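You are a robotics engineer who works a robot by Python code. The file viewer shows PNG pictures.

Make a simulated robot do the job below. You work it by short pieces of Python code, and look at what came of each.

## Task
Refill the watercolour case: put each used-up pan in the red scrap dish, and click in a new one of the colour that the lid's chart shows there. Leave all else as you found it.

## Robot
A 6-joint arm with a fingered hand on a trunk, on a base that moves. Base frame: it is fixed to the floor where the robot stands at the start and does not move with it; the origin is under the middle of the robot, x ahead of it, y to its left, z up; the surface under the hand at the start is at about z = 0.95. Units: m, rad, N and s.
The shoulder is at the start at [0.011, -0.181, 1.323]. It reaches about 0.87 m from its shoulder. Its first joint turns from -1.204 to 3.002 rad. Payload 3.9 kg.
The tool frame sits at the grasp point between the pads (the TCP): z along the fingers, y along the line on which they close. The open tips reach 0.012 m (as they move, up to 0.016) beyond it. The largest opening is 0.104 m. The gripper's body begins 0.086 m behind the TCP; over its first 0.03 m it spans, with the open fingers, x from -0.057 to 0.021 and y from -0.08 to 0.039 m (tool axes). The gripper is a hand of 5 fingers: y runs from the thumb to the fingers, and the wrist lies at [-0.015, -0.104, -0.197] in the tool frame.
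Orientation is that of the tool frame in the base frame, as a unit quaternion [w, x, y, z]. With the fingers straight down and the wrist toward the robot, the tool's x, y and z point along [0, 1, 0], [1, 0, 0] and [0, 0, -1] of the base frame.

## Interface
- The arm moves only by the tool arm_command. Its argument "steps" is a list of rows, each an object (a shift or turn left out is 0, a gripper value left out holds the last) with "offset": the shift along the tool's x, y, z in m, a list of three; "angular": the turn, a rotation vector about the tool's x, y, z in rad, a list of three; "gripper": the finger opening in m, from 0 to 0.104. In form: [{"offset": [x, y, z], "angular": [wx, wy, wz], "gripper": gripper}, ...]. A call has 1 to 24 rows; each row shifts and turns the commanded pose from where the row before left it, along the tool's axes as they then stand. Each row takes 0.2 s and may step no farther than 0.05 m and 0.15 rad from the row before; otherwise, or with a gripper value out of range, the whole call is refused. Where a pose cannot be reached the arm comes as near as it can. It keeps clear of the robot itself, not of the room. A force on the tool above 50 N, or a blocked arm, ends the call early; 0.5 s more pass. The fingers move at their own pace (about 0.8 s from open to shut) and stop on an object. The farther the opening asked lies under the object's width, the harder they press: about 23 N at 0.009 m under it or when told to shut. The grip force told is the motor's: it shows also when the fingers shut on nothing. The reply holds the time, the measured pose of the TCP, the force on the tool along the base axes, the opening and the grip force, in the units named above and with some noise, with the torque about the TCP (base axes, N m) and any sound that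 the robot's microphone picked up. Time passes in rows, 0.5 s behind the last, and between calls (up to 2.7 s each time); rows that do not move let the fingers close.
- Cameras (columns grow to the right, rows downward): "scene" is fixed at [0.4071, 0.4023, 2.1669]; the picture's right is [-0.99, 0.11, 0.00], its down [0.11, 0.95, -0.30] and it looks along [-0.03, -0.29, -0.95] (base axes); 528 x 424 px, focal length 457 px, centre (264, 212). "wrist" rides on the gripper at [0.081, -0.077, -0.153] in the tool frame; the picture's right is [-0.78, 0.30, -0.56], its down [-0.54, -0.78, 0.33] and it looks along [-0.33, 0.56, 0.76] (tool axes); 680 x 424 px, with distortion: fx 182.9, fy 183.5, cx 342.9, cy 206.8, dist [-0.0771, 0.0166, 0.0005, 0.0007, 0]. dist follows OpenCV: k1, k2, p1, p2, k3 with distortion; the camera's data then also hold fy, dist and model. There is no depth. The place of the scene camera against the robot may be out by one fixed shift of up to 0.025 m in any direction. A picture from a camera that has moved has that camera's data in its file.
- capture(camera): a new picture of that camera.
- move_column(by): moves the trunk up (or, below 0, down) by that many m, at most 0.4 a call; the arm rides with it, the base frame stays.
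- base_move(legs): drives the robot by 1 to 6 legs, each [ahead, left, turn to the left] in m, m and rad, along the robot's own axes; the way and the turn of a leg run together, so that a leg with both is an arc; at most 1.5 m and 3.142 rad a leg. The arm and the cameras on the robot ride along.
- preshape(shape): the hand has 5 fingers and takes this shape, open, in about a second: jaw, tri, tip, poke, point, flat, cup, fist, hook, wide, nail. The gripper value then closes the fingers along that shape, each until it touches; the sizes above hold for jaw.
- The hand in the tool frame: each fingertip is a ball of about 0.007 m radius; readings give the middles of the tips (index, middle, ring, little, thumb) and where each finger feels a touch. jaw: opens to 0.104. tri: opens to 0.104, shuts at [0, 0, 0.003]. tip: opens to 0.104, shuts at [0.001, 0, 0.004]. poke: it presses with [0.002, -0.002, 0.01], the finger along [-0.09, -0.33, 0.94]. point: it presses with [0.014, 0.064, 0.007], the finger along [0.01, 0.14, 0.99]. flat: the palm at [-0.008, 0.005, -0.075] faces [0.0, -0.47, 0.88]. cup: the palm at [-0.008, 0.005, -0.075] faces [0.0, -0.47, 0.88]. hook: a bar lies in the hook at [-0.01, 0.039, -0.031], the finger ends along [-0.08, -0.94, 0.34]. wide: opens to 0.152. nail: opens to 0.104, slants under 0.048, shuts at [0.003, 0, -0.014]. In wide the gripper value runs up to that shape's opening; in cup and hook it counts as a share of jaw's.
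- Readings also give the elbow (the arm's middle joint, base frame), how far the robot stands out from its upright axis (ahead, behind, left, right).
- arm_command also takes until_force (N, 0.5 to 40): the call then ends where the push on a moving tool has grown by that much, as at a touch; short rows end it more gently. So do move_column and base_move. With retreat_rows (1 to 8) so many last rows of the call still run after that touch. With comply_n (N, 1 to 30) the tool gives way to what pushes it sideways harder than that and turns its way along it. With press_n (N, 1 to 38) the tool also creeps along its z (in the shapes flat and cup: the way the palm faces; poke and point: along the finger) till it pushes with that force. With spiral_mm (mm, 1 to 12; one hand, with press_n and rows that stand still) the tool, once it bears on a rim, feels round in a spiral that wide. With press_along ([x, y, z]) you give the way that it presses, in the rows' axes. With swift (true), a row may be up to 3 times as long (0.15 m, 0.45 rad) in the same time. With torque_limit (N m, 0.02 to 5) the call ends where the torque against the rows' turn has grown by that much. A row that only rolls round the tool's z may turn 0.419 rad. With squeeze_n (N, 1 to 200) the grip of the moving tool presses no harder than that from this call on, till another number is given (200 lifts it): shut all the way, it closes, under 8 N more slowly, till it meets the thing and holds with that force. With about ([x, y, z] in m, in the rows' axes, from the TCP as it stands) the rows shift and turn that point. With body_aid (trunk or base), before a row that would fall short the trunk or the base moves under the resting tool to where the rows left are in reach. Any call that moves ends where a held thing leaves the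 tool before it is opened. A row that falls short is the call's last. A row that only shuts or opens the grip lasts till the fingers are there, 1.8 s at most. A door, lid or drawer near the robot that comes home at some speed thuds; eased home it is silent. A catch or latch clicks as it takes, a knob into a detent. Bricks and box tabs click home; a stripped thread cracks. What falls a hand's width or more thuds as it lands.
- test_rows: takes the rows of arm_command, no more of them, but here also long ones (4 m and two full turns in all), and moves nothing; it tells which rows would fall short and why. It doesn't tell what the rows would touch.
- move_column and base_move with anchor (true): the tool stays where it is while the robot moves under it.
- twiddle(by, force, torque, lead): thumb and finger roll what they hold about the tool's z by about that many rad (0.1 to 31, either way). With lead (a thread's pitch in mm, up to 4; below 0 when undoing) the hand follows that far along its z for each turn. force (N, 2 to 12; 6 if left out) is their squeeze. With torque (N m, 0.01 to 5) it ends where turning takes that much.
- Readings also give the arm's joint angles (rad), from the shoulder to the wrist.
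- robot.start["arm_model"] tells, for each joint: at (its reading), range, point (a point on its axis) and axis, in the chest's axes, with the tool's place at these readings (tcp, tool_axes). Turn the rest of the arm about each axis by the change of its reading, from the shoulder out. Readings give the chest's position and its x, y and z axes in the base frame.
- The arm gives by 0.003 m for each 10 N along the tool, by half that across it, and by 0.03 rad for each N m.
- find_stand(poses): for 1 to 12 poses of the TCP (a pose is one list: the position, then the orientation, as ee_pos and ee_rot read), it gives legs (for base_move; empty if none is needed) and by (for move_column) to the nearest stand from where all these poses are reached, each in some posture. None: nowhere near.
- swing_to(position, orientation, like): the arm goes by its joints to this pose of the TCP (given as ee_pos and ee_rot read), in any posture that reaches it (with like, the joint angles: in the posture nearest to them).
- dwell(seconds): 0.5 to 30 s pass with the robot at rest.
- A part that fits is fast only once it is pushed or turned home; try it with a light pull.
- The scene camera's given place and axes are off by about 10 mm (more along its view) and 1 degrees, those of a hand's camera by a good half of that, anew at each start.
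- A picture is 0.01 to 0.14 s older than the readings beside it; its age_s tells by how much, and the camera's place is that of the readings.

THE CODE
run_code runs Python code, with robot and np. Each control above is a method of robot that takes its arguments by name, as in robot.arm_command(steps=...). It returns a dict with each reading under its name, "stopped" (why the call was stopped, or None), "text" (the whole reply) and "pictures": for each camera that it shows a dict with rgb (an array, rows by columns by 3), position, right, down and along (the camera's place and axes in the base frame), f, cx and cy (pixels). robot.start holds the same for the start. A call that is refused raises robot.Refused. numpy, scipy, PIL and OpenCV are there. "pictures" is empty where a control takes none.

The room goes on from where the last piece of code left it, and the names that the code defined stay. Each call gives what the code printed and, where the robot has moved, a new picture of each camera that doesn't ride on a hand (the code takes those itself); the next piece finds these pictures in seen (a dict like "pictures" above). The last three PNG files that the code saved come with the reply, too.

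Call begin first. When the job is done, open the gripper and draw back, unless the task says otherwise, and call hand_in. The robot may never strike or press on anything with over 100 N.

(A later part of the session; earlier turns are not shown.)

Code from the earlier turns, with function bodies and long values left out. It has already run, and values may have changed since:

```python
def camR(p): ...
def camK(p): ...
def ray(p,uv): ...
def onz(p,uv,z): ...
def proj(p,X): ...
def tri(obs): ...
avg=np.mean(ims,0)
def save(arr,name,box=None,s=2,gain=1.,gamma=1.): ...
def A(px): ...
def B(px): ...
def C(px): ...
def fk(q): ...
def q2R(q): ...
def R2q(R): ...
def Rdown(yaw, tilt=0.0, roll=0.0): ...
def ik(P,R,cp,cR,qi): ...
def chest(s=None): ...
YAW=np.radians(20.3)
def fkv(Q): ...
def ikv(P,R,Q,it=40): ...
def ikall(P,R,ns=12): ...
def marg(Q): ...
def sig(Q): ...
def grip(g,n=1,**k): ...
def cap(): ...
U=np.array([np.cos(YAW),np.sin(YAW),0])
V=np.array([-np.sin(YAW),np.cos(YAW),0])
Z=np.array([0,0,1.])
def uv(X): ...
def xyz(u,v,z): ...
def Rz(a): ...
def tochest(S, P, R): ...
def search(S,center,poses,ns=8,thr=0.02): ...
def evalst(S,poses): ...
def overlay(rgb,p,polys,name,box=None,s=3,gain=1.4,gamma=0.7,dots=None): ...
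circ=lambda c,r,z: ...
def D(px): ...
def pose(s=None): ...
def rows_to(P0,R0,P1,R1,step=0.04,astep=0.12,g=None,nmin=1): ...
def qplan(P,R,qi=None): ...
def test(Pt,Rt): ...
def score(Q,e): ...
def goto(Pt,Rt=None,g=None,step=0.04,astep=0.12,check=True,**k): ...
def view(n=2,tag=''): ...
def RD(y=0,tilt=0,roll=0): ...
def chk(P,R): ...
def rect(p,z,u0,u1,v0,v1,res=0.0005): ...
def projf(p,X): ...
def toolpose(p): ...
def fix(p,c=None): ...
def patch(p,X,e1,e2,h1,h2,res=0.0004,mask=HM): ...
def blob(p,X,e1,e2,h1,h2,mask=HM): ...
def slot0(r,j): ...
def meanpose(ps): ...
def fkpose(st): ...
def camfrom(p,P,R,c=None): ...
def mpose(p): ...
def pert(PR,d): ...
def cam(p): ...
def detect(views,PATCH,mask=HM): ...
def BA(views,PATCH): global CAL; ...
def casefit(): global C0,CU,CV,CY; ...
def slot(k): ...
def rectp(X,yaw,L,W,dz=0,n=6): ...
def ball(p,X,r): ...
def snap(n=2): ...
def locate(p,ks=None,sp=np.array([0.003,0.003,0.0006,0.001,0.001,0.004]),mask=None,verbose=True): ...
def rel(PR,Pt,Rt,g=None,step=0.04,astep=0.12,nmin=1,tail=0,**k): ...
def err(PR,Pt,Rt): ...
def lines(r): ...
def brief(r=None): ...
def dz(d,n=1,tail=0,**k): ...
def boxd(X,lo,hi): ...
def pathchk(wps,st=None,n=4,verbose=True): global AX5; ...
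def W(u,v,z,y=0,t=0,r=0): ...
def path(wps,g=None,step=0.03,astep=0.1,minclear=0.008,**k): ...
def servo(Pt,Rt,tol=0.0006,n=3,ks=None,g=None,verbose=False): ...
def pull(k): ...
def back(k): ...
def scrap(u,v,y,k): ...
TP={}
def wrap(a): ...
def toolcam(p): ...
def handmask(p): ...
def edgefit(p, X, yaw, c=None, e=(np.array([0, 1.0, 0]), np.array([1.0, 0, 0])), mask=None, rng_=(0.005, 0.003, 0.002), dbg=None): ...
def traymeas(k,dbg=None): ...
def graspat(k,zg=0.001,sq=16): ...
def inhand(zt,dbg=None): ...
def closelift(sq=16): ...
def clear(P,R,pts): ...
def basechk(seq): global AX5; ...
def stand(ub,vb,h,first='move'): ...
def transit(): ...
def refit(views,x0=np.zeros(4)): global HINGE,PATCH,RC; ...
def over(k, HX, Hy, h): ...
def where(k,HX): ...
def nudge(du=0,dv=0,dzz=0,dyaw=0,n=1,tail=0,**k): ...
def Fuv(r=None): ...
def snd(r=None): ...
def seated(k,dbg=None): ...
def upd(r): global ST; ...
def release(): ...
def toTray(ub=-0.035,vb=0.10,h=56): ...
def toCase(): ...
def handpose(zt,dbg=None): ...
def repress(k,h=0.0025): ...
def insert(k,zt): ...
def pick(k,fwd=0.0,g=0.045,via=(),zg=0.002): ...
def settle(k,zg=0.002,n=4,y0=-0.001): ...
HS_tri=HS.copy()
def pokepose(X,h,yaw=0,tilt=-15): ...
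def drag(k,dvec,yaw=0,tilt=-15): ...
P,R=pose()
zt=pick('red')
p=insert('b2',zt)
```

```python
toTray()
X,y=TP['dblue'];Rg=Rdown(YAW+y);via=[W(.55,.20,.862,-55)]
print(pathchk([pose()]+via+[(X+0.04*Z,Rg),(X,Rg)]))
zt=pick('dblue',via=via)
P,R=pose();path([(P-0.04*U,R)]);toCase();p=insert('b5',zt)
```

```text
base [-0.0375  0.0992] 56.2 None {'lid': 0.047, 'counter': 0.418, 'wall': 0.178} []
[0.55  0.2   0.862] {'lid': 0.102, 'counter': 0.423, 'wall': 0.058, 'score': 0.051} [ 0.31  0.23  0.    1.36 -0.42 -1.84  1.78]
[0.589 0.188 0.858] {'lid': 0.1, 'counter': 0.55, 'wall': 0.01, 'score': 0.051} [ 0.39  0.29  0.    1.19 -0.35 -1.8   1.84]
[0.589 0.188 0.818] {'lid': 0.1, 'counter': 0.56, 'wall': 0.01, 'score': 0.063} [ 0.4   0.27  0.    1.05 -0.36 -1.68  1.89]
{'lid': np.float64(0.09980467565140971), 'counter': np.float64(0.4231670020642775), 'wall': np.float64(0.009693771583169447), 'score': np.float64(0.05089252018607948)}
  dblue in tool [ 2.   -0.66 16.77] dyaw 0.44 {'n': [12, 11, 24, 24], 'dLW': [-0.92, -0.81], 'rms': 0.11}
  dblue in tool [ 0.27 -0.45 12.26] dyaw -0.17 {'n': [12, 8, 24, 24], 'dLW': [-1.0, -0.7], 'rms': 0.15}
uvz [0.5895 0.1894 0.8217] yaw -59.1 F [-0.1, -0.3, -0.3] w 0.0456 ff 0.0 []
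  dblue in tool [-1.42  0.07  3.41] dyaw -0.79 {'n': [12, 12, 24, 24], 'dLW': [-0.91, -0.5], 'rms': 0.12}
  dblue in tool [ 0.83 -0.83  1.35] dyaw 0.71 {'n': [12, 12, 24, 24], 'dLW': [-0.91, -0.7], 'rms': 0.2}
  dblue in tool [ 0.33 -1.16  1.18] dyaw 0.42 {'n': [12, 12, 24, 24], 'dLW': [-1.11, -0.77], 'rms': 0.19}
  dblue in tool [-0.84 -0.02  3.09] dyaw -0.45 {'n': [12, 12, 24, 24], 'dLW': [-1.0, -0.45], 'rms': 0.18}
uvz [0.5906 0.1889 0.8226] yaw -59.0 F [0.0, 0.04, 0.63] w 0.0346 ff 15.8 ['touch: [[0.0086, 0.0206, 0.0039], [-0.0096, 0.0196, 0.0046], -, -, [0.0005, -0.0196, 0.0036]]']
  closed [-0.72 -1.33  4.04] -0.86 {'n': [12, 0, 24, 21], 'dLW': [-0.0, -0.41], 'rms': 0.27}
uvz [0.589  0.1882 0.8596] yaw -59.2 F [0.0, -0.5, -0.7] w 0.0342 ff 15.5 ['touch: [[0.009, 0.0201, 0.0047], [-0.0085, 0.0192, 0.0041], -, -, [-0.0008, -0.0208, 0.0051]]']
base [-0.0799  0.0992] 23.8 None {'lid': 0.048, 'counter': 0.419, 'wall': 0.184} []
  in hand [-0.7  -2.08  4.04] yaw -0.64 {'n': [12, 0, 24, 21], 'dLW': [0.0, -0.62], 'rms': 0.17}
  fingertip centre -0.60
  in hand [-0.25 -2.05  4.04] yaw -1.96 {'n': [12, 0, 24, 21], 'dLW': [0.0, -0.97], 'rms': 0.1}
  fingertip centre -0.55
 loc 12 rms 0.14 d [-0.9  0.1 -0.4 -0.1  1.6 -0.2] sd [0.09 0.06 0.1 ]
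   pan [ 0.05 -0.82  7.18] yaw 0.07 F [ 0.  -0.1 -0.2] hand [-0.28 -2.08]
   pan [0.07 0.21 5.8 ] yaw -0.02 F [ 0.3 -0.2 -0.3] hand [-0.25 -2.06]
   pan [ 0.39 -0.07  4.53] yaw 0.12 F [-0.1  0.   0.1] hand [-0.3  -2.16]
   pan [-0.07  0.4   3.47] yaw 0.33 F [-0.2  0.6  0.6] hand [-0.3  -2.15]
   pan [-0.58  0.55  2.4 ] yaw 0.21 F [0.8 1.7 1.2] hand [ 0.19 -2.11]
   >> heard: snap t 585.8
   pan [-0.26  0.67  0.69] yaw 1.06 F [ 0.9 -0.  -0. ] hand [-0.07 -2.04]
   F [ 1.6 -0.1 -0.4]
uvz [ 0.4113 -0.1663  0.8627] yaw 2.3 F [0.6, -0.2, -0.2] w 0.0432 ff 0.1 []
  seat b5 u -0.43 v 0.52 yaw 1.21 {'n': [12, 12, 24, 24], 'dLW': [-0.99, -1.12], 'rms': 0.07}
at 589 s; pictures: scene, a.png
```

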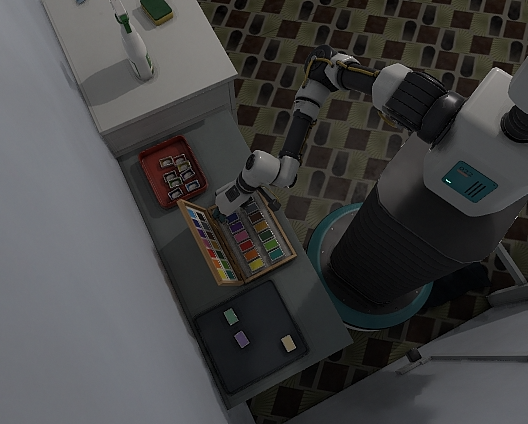

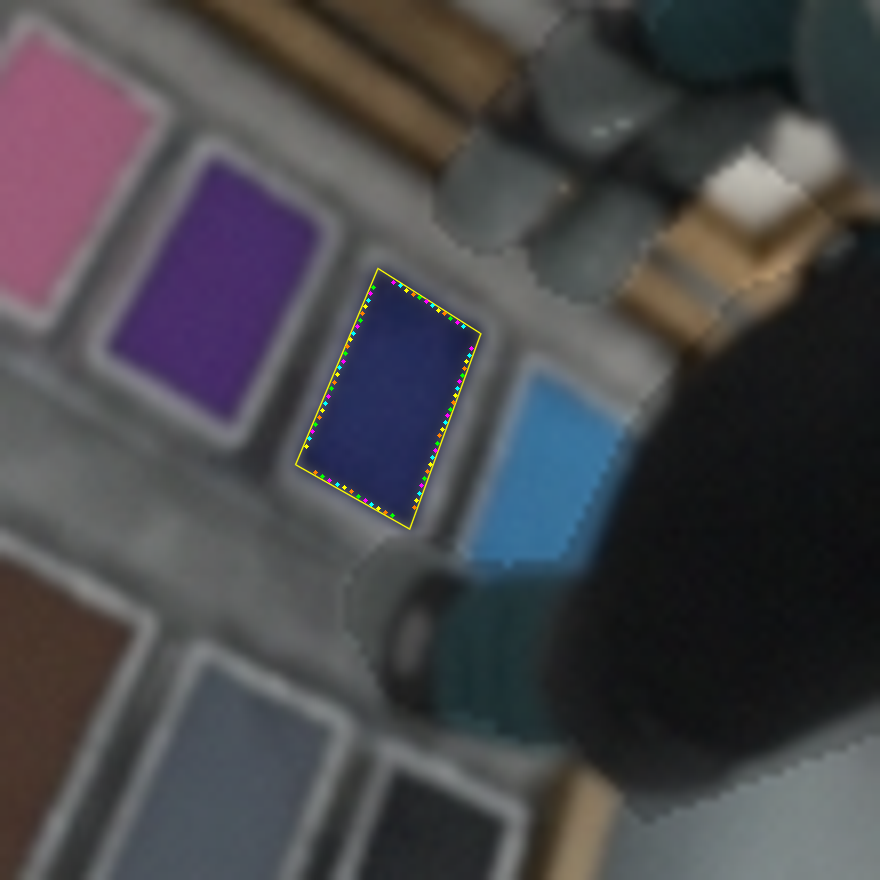

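```python
FV=[]
for w_ in [W(.39,-.20,.865,-25),W(.39,-.26,.86,-40),W(.385,-.17,.875,-10),W(.39,-.10,.87,0,-18),W(.385,-.10,.875,10,10),W(.39,-.04,.875,35),W(.40,-.10,.92,0)]:
    try: path([w_]);p=snap();locate(p);FV.append(p)
    except Exception as e: print(e)
for r_ in 'bf':
    for j in range(7):
        k=r_+str(j);ob=[]
        for p in FV:
            c=cam(p);b=blob(c,slot(k),CU,CV,0.026,0.0165)
            if b and 0.031<b[1][0]<0.038 and 0.017<b[1][1]<0.024: ob.append((c,projf(c,b[0])[0]))
        if len(ob)>=2:
            X,e=tri(ob);d=X-slot(k);print(k,len(ob),'u %.2f v %.2f z %.2f'%(d@CU*1000,d@CV*1000,d[2]*1000),'res %.2f'%(max(e)*1000))
        else: print(k,len(ob))
save(FV[0]['rgb'],'a.png',(0,0,460,400),3,1.5,0.8)
```

```text
loc 10 rms 0.13 d [-0.4 -0.6 -0.4 -2.   0.4  2.3] sd [0.12 0.06 0.14]
 loc 2 rms 0.00 d [-0.6 -0.2 -0.   0.   0.  -0.1] sd [0.21 0.08 0.18]
 loc 13 rms 0.12 d [-0.3  0.1 -0.5 -1.2  0.4  0.8] sd [0.13 0.07 0.15]
 loc 10 rms 0.07 d [ 0.6 -0.  -0.6 -0.2  0.2  0.6] sd [0.14 0.07 0.16]
 loc 11 rms 0.08 d [ 0.5  0.3 -0.2 -0.   0.4  0.5] sd [0.13 0.08 0.14]
few landmarks ['f0']
 loc 9 rms 0.06 d [ 0.8 -0.4  0.1 -0.2  0.   1. ] sd [0.16 0.1  0.16]
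b0 5 u -0.01 v -0.12 z -0.26 res 0.14
b1 5 u 0.01 v 0.02 z -0.54 res 0.16
b2 6 u -0.00 v 0.08 z -0.55 res 0.19
b3 3 u 0.27 v 0.16 z -0.87 res 0.11
b4 3 u 0.14 v 0.18 z -0.87 res 0.24
b5 4 u 0.08 v -0.08 z -1.24 res 0.60
b6 2 u 0.16 v -0.24 z -1.35 res 0.47
f0 5 u 0.02 v -0.12 z -0.02 res 0.06
f1 6 u 0.04 v -0.06 z -0.42 res 0.14
f2 5 u -0.01 v 0.05 z -0.30 res 0.10
f3 5 u 0.09 v 0.15 z -0.70 res 0.24
f4 4 u 0.01 v 0.11 z -0.83 res 0.31
f5 3 u -0.06 v -0.25 z -1.60 res 0.43
f6 0
at 600 s; pictures: scene, a.png
```

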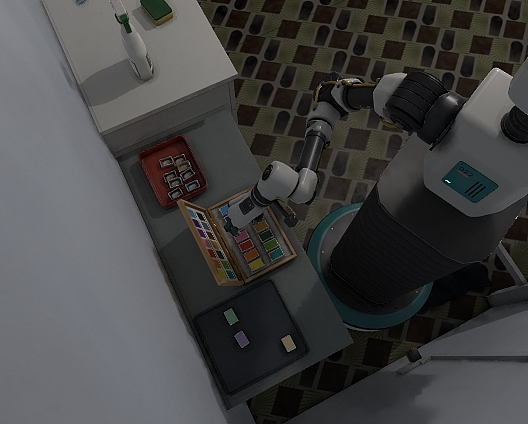

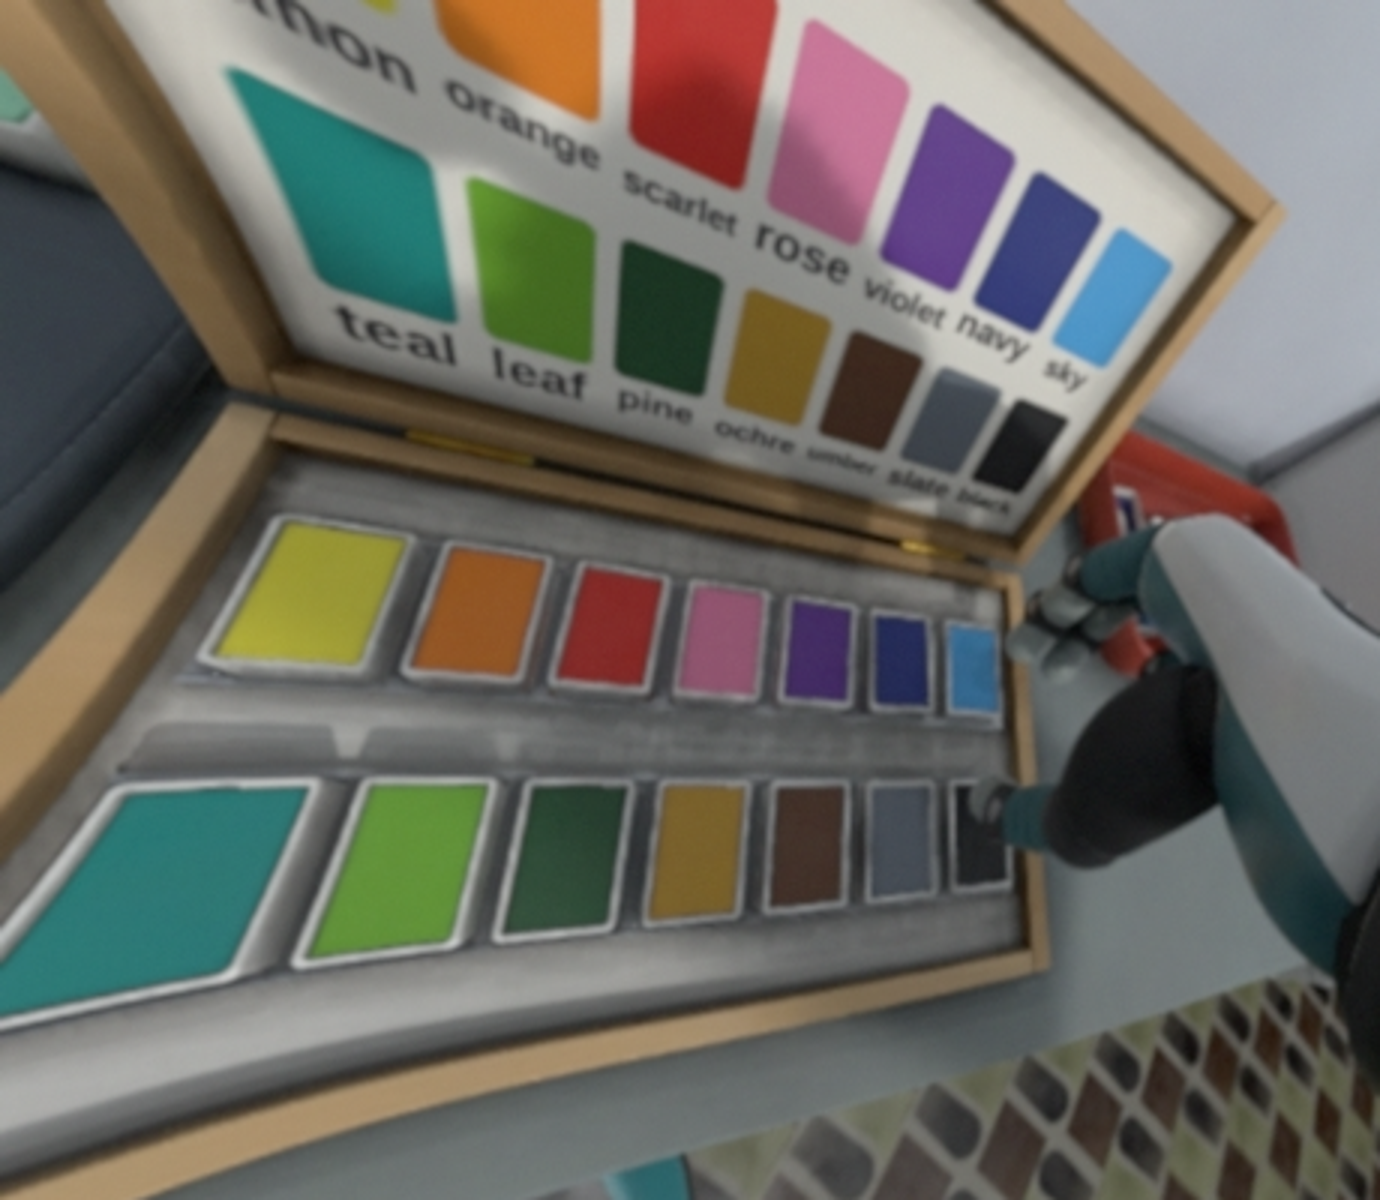

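```python
path([W(.42,-.07,.95,5),W(.44,-.05,1.0,10,-5),W(.47,-.02,1.05,22,-15)]);brief()
stand(0,0,-20.1,first='turn');brief()
upd(robot.preshape(shape='jaw'));grip(0.104,1);brief()
s4=np.mean([robot.capture(camera='scene')['pictures']['scene']['rgb'].astype(float) for i in range(4)],0)
save(np.hstack([avg[0:420,90:520],s4[0:420,90:520]]),'a.png',None,2,1.4,0.75)
save(s4,'b.png',(125,125,325,405),4.5,1.5,0.8)
```

```text
uvz [ 0.4716 -0.0198  1.0495] yaw 22.4 F [-0.2, 0.2, 0.0] w 0.0432 ff 0.1 []
base [0.0015 0.0012] -20.9 None {'lid': 0.058, 'counter': 0.109, 'wall': 0.142} []
uvz [ 0.3102 -0.4715  1.0487] yaw -22.2 F [-0.1, 0.1, 0.2] w 0.0432 ff 0.0 []
uvz [ 0.3085 -0.4703  1.0492] yaw -22.2 F [0.24, -0.07, -0.09] w 0.1013 ff 0.1 []
at 607 s; pictures: scene, a.png, b.png
```

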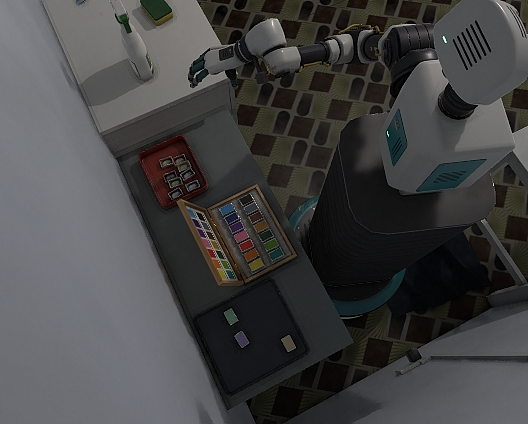

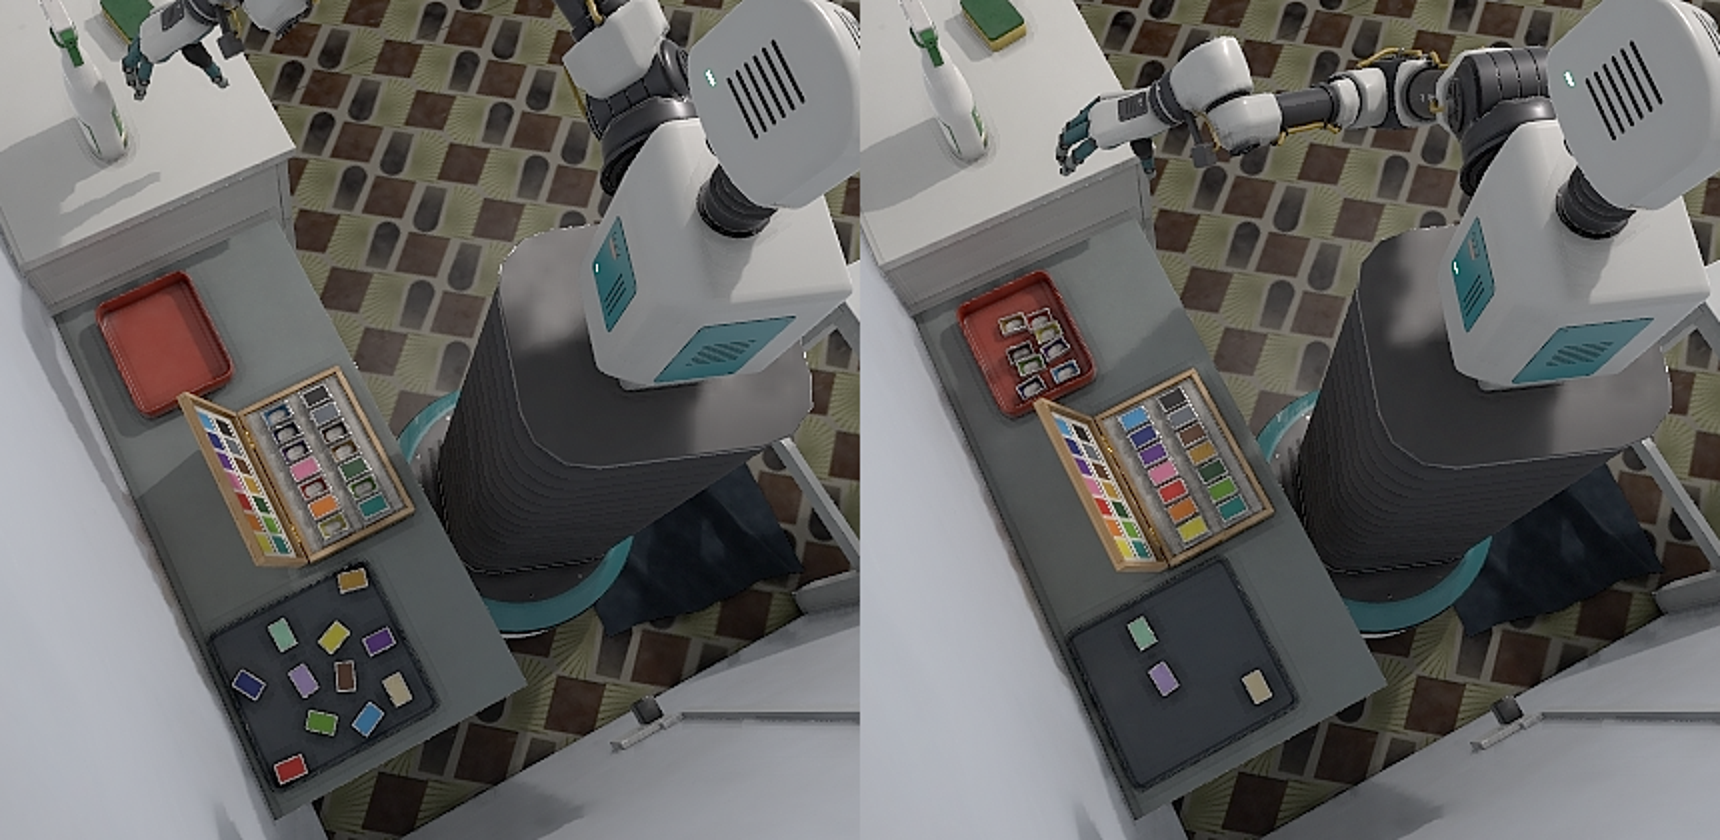

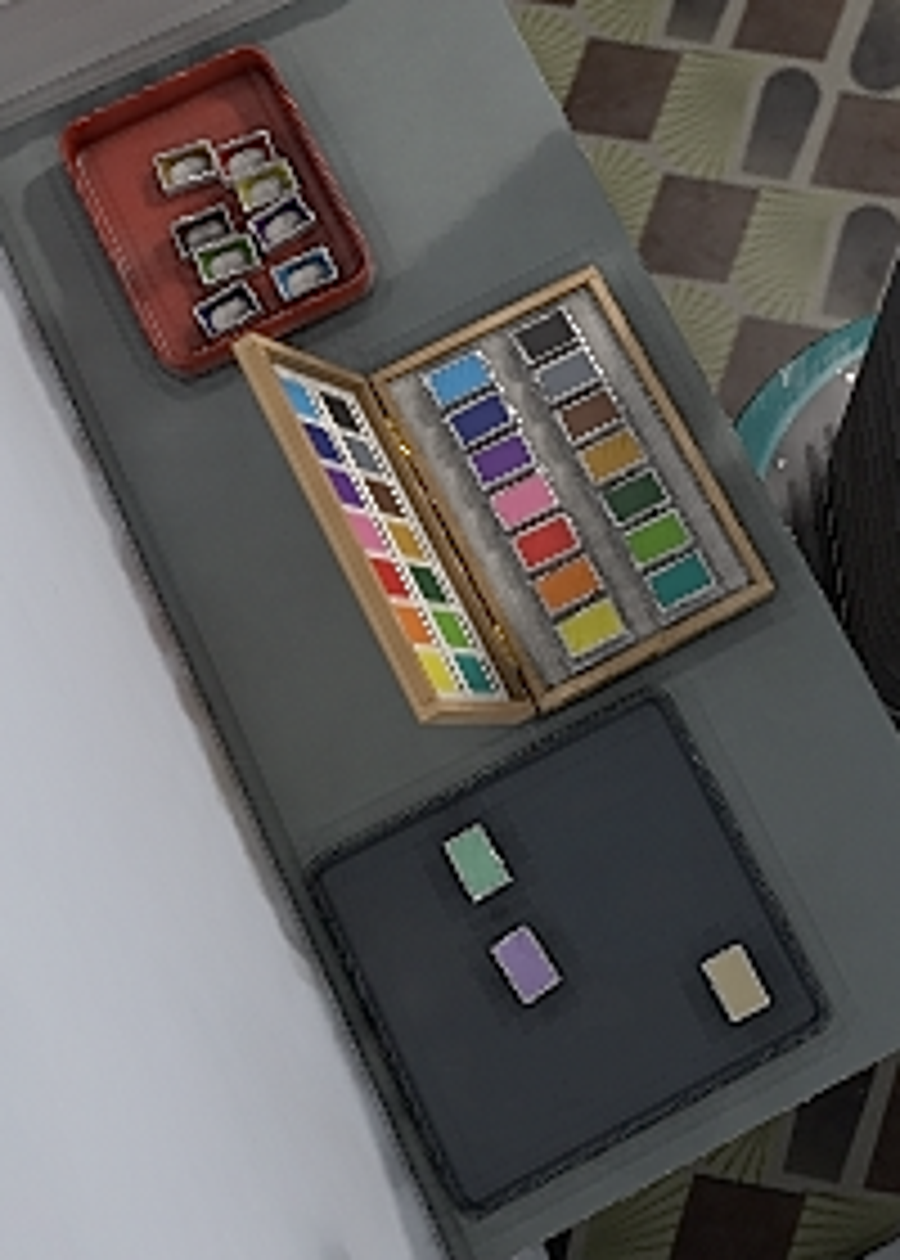

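Request:
hand_in()

```text
Handed in.
```

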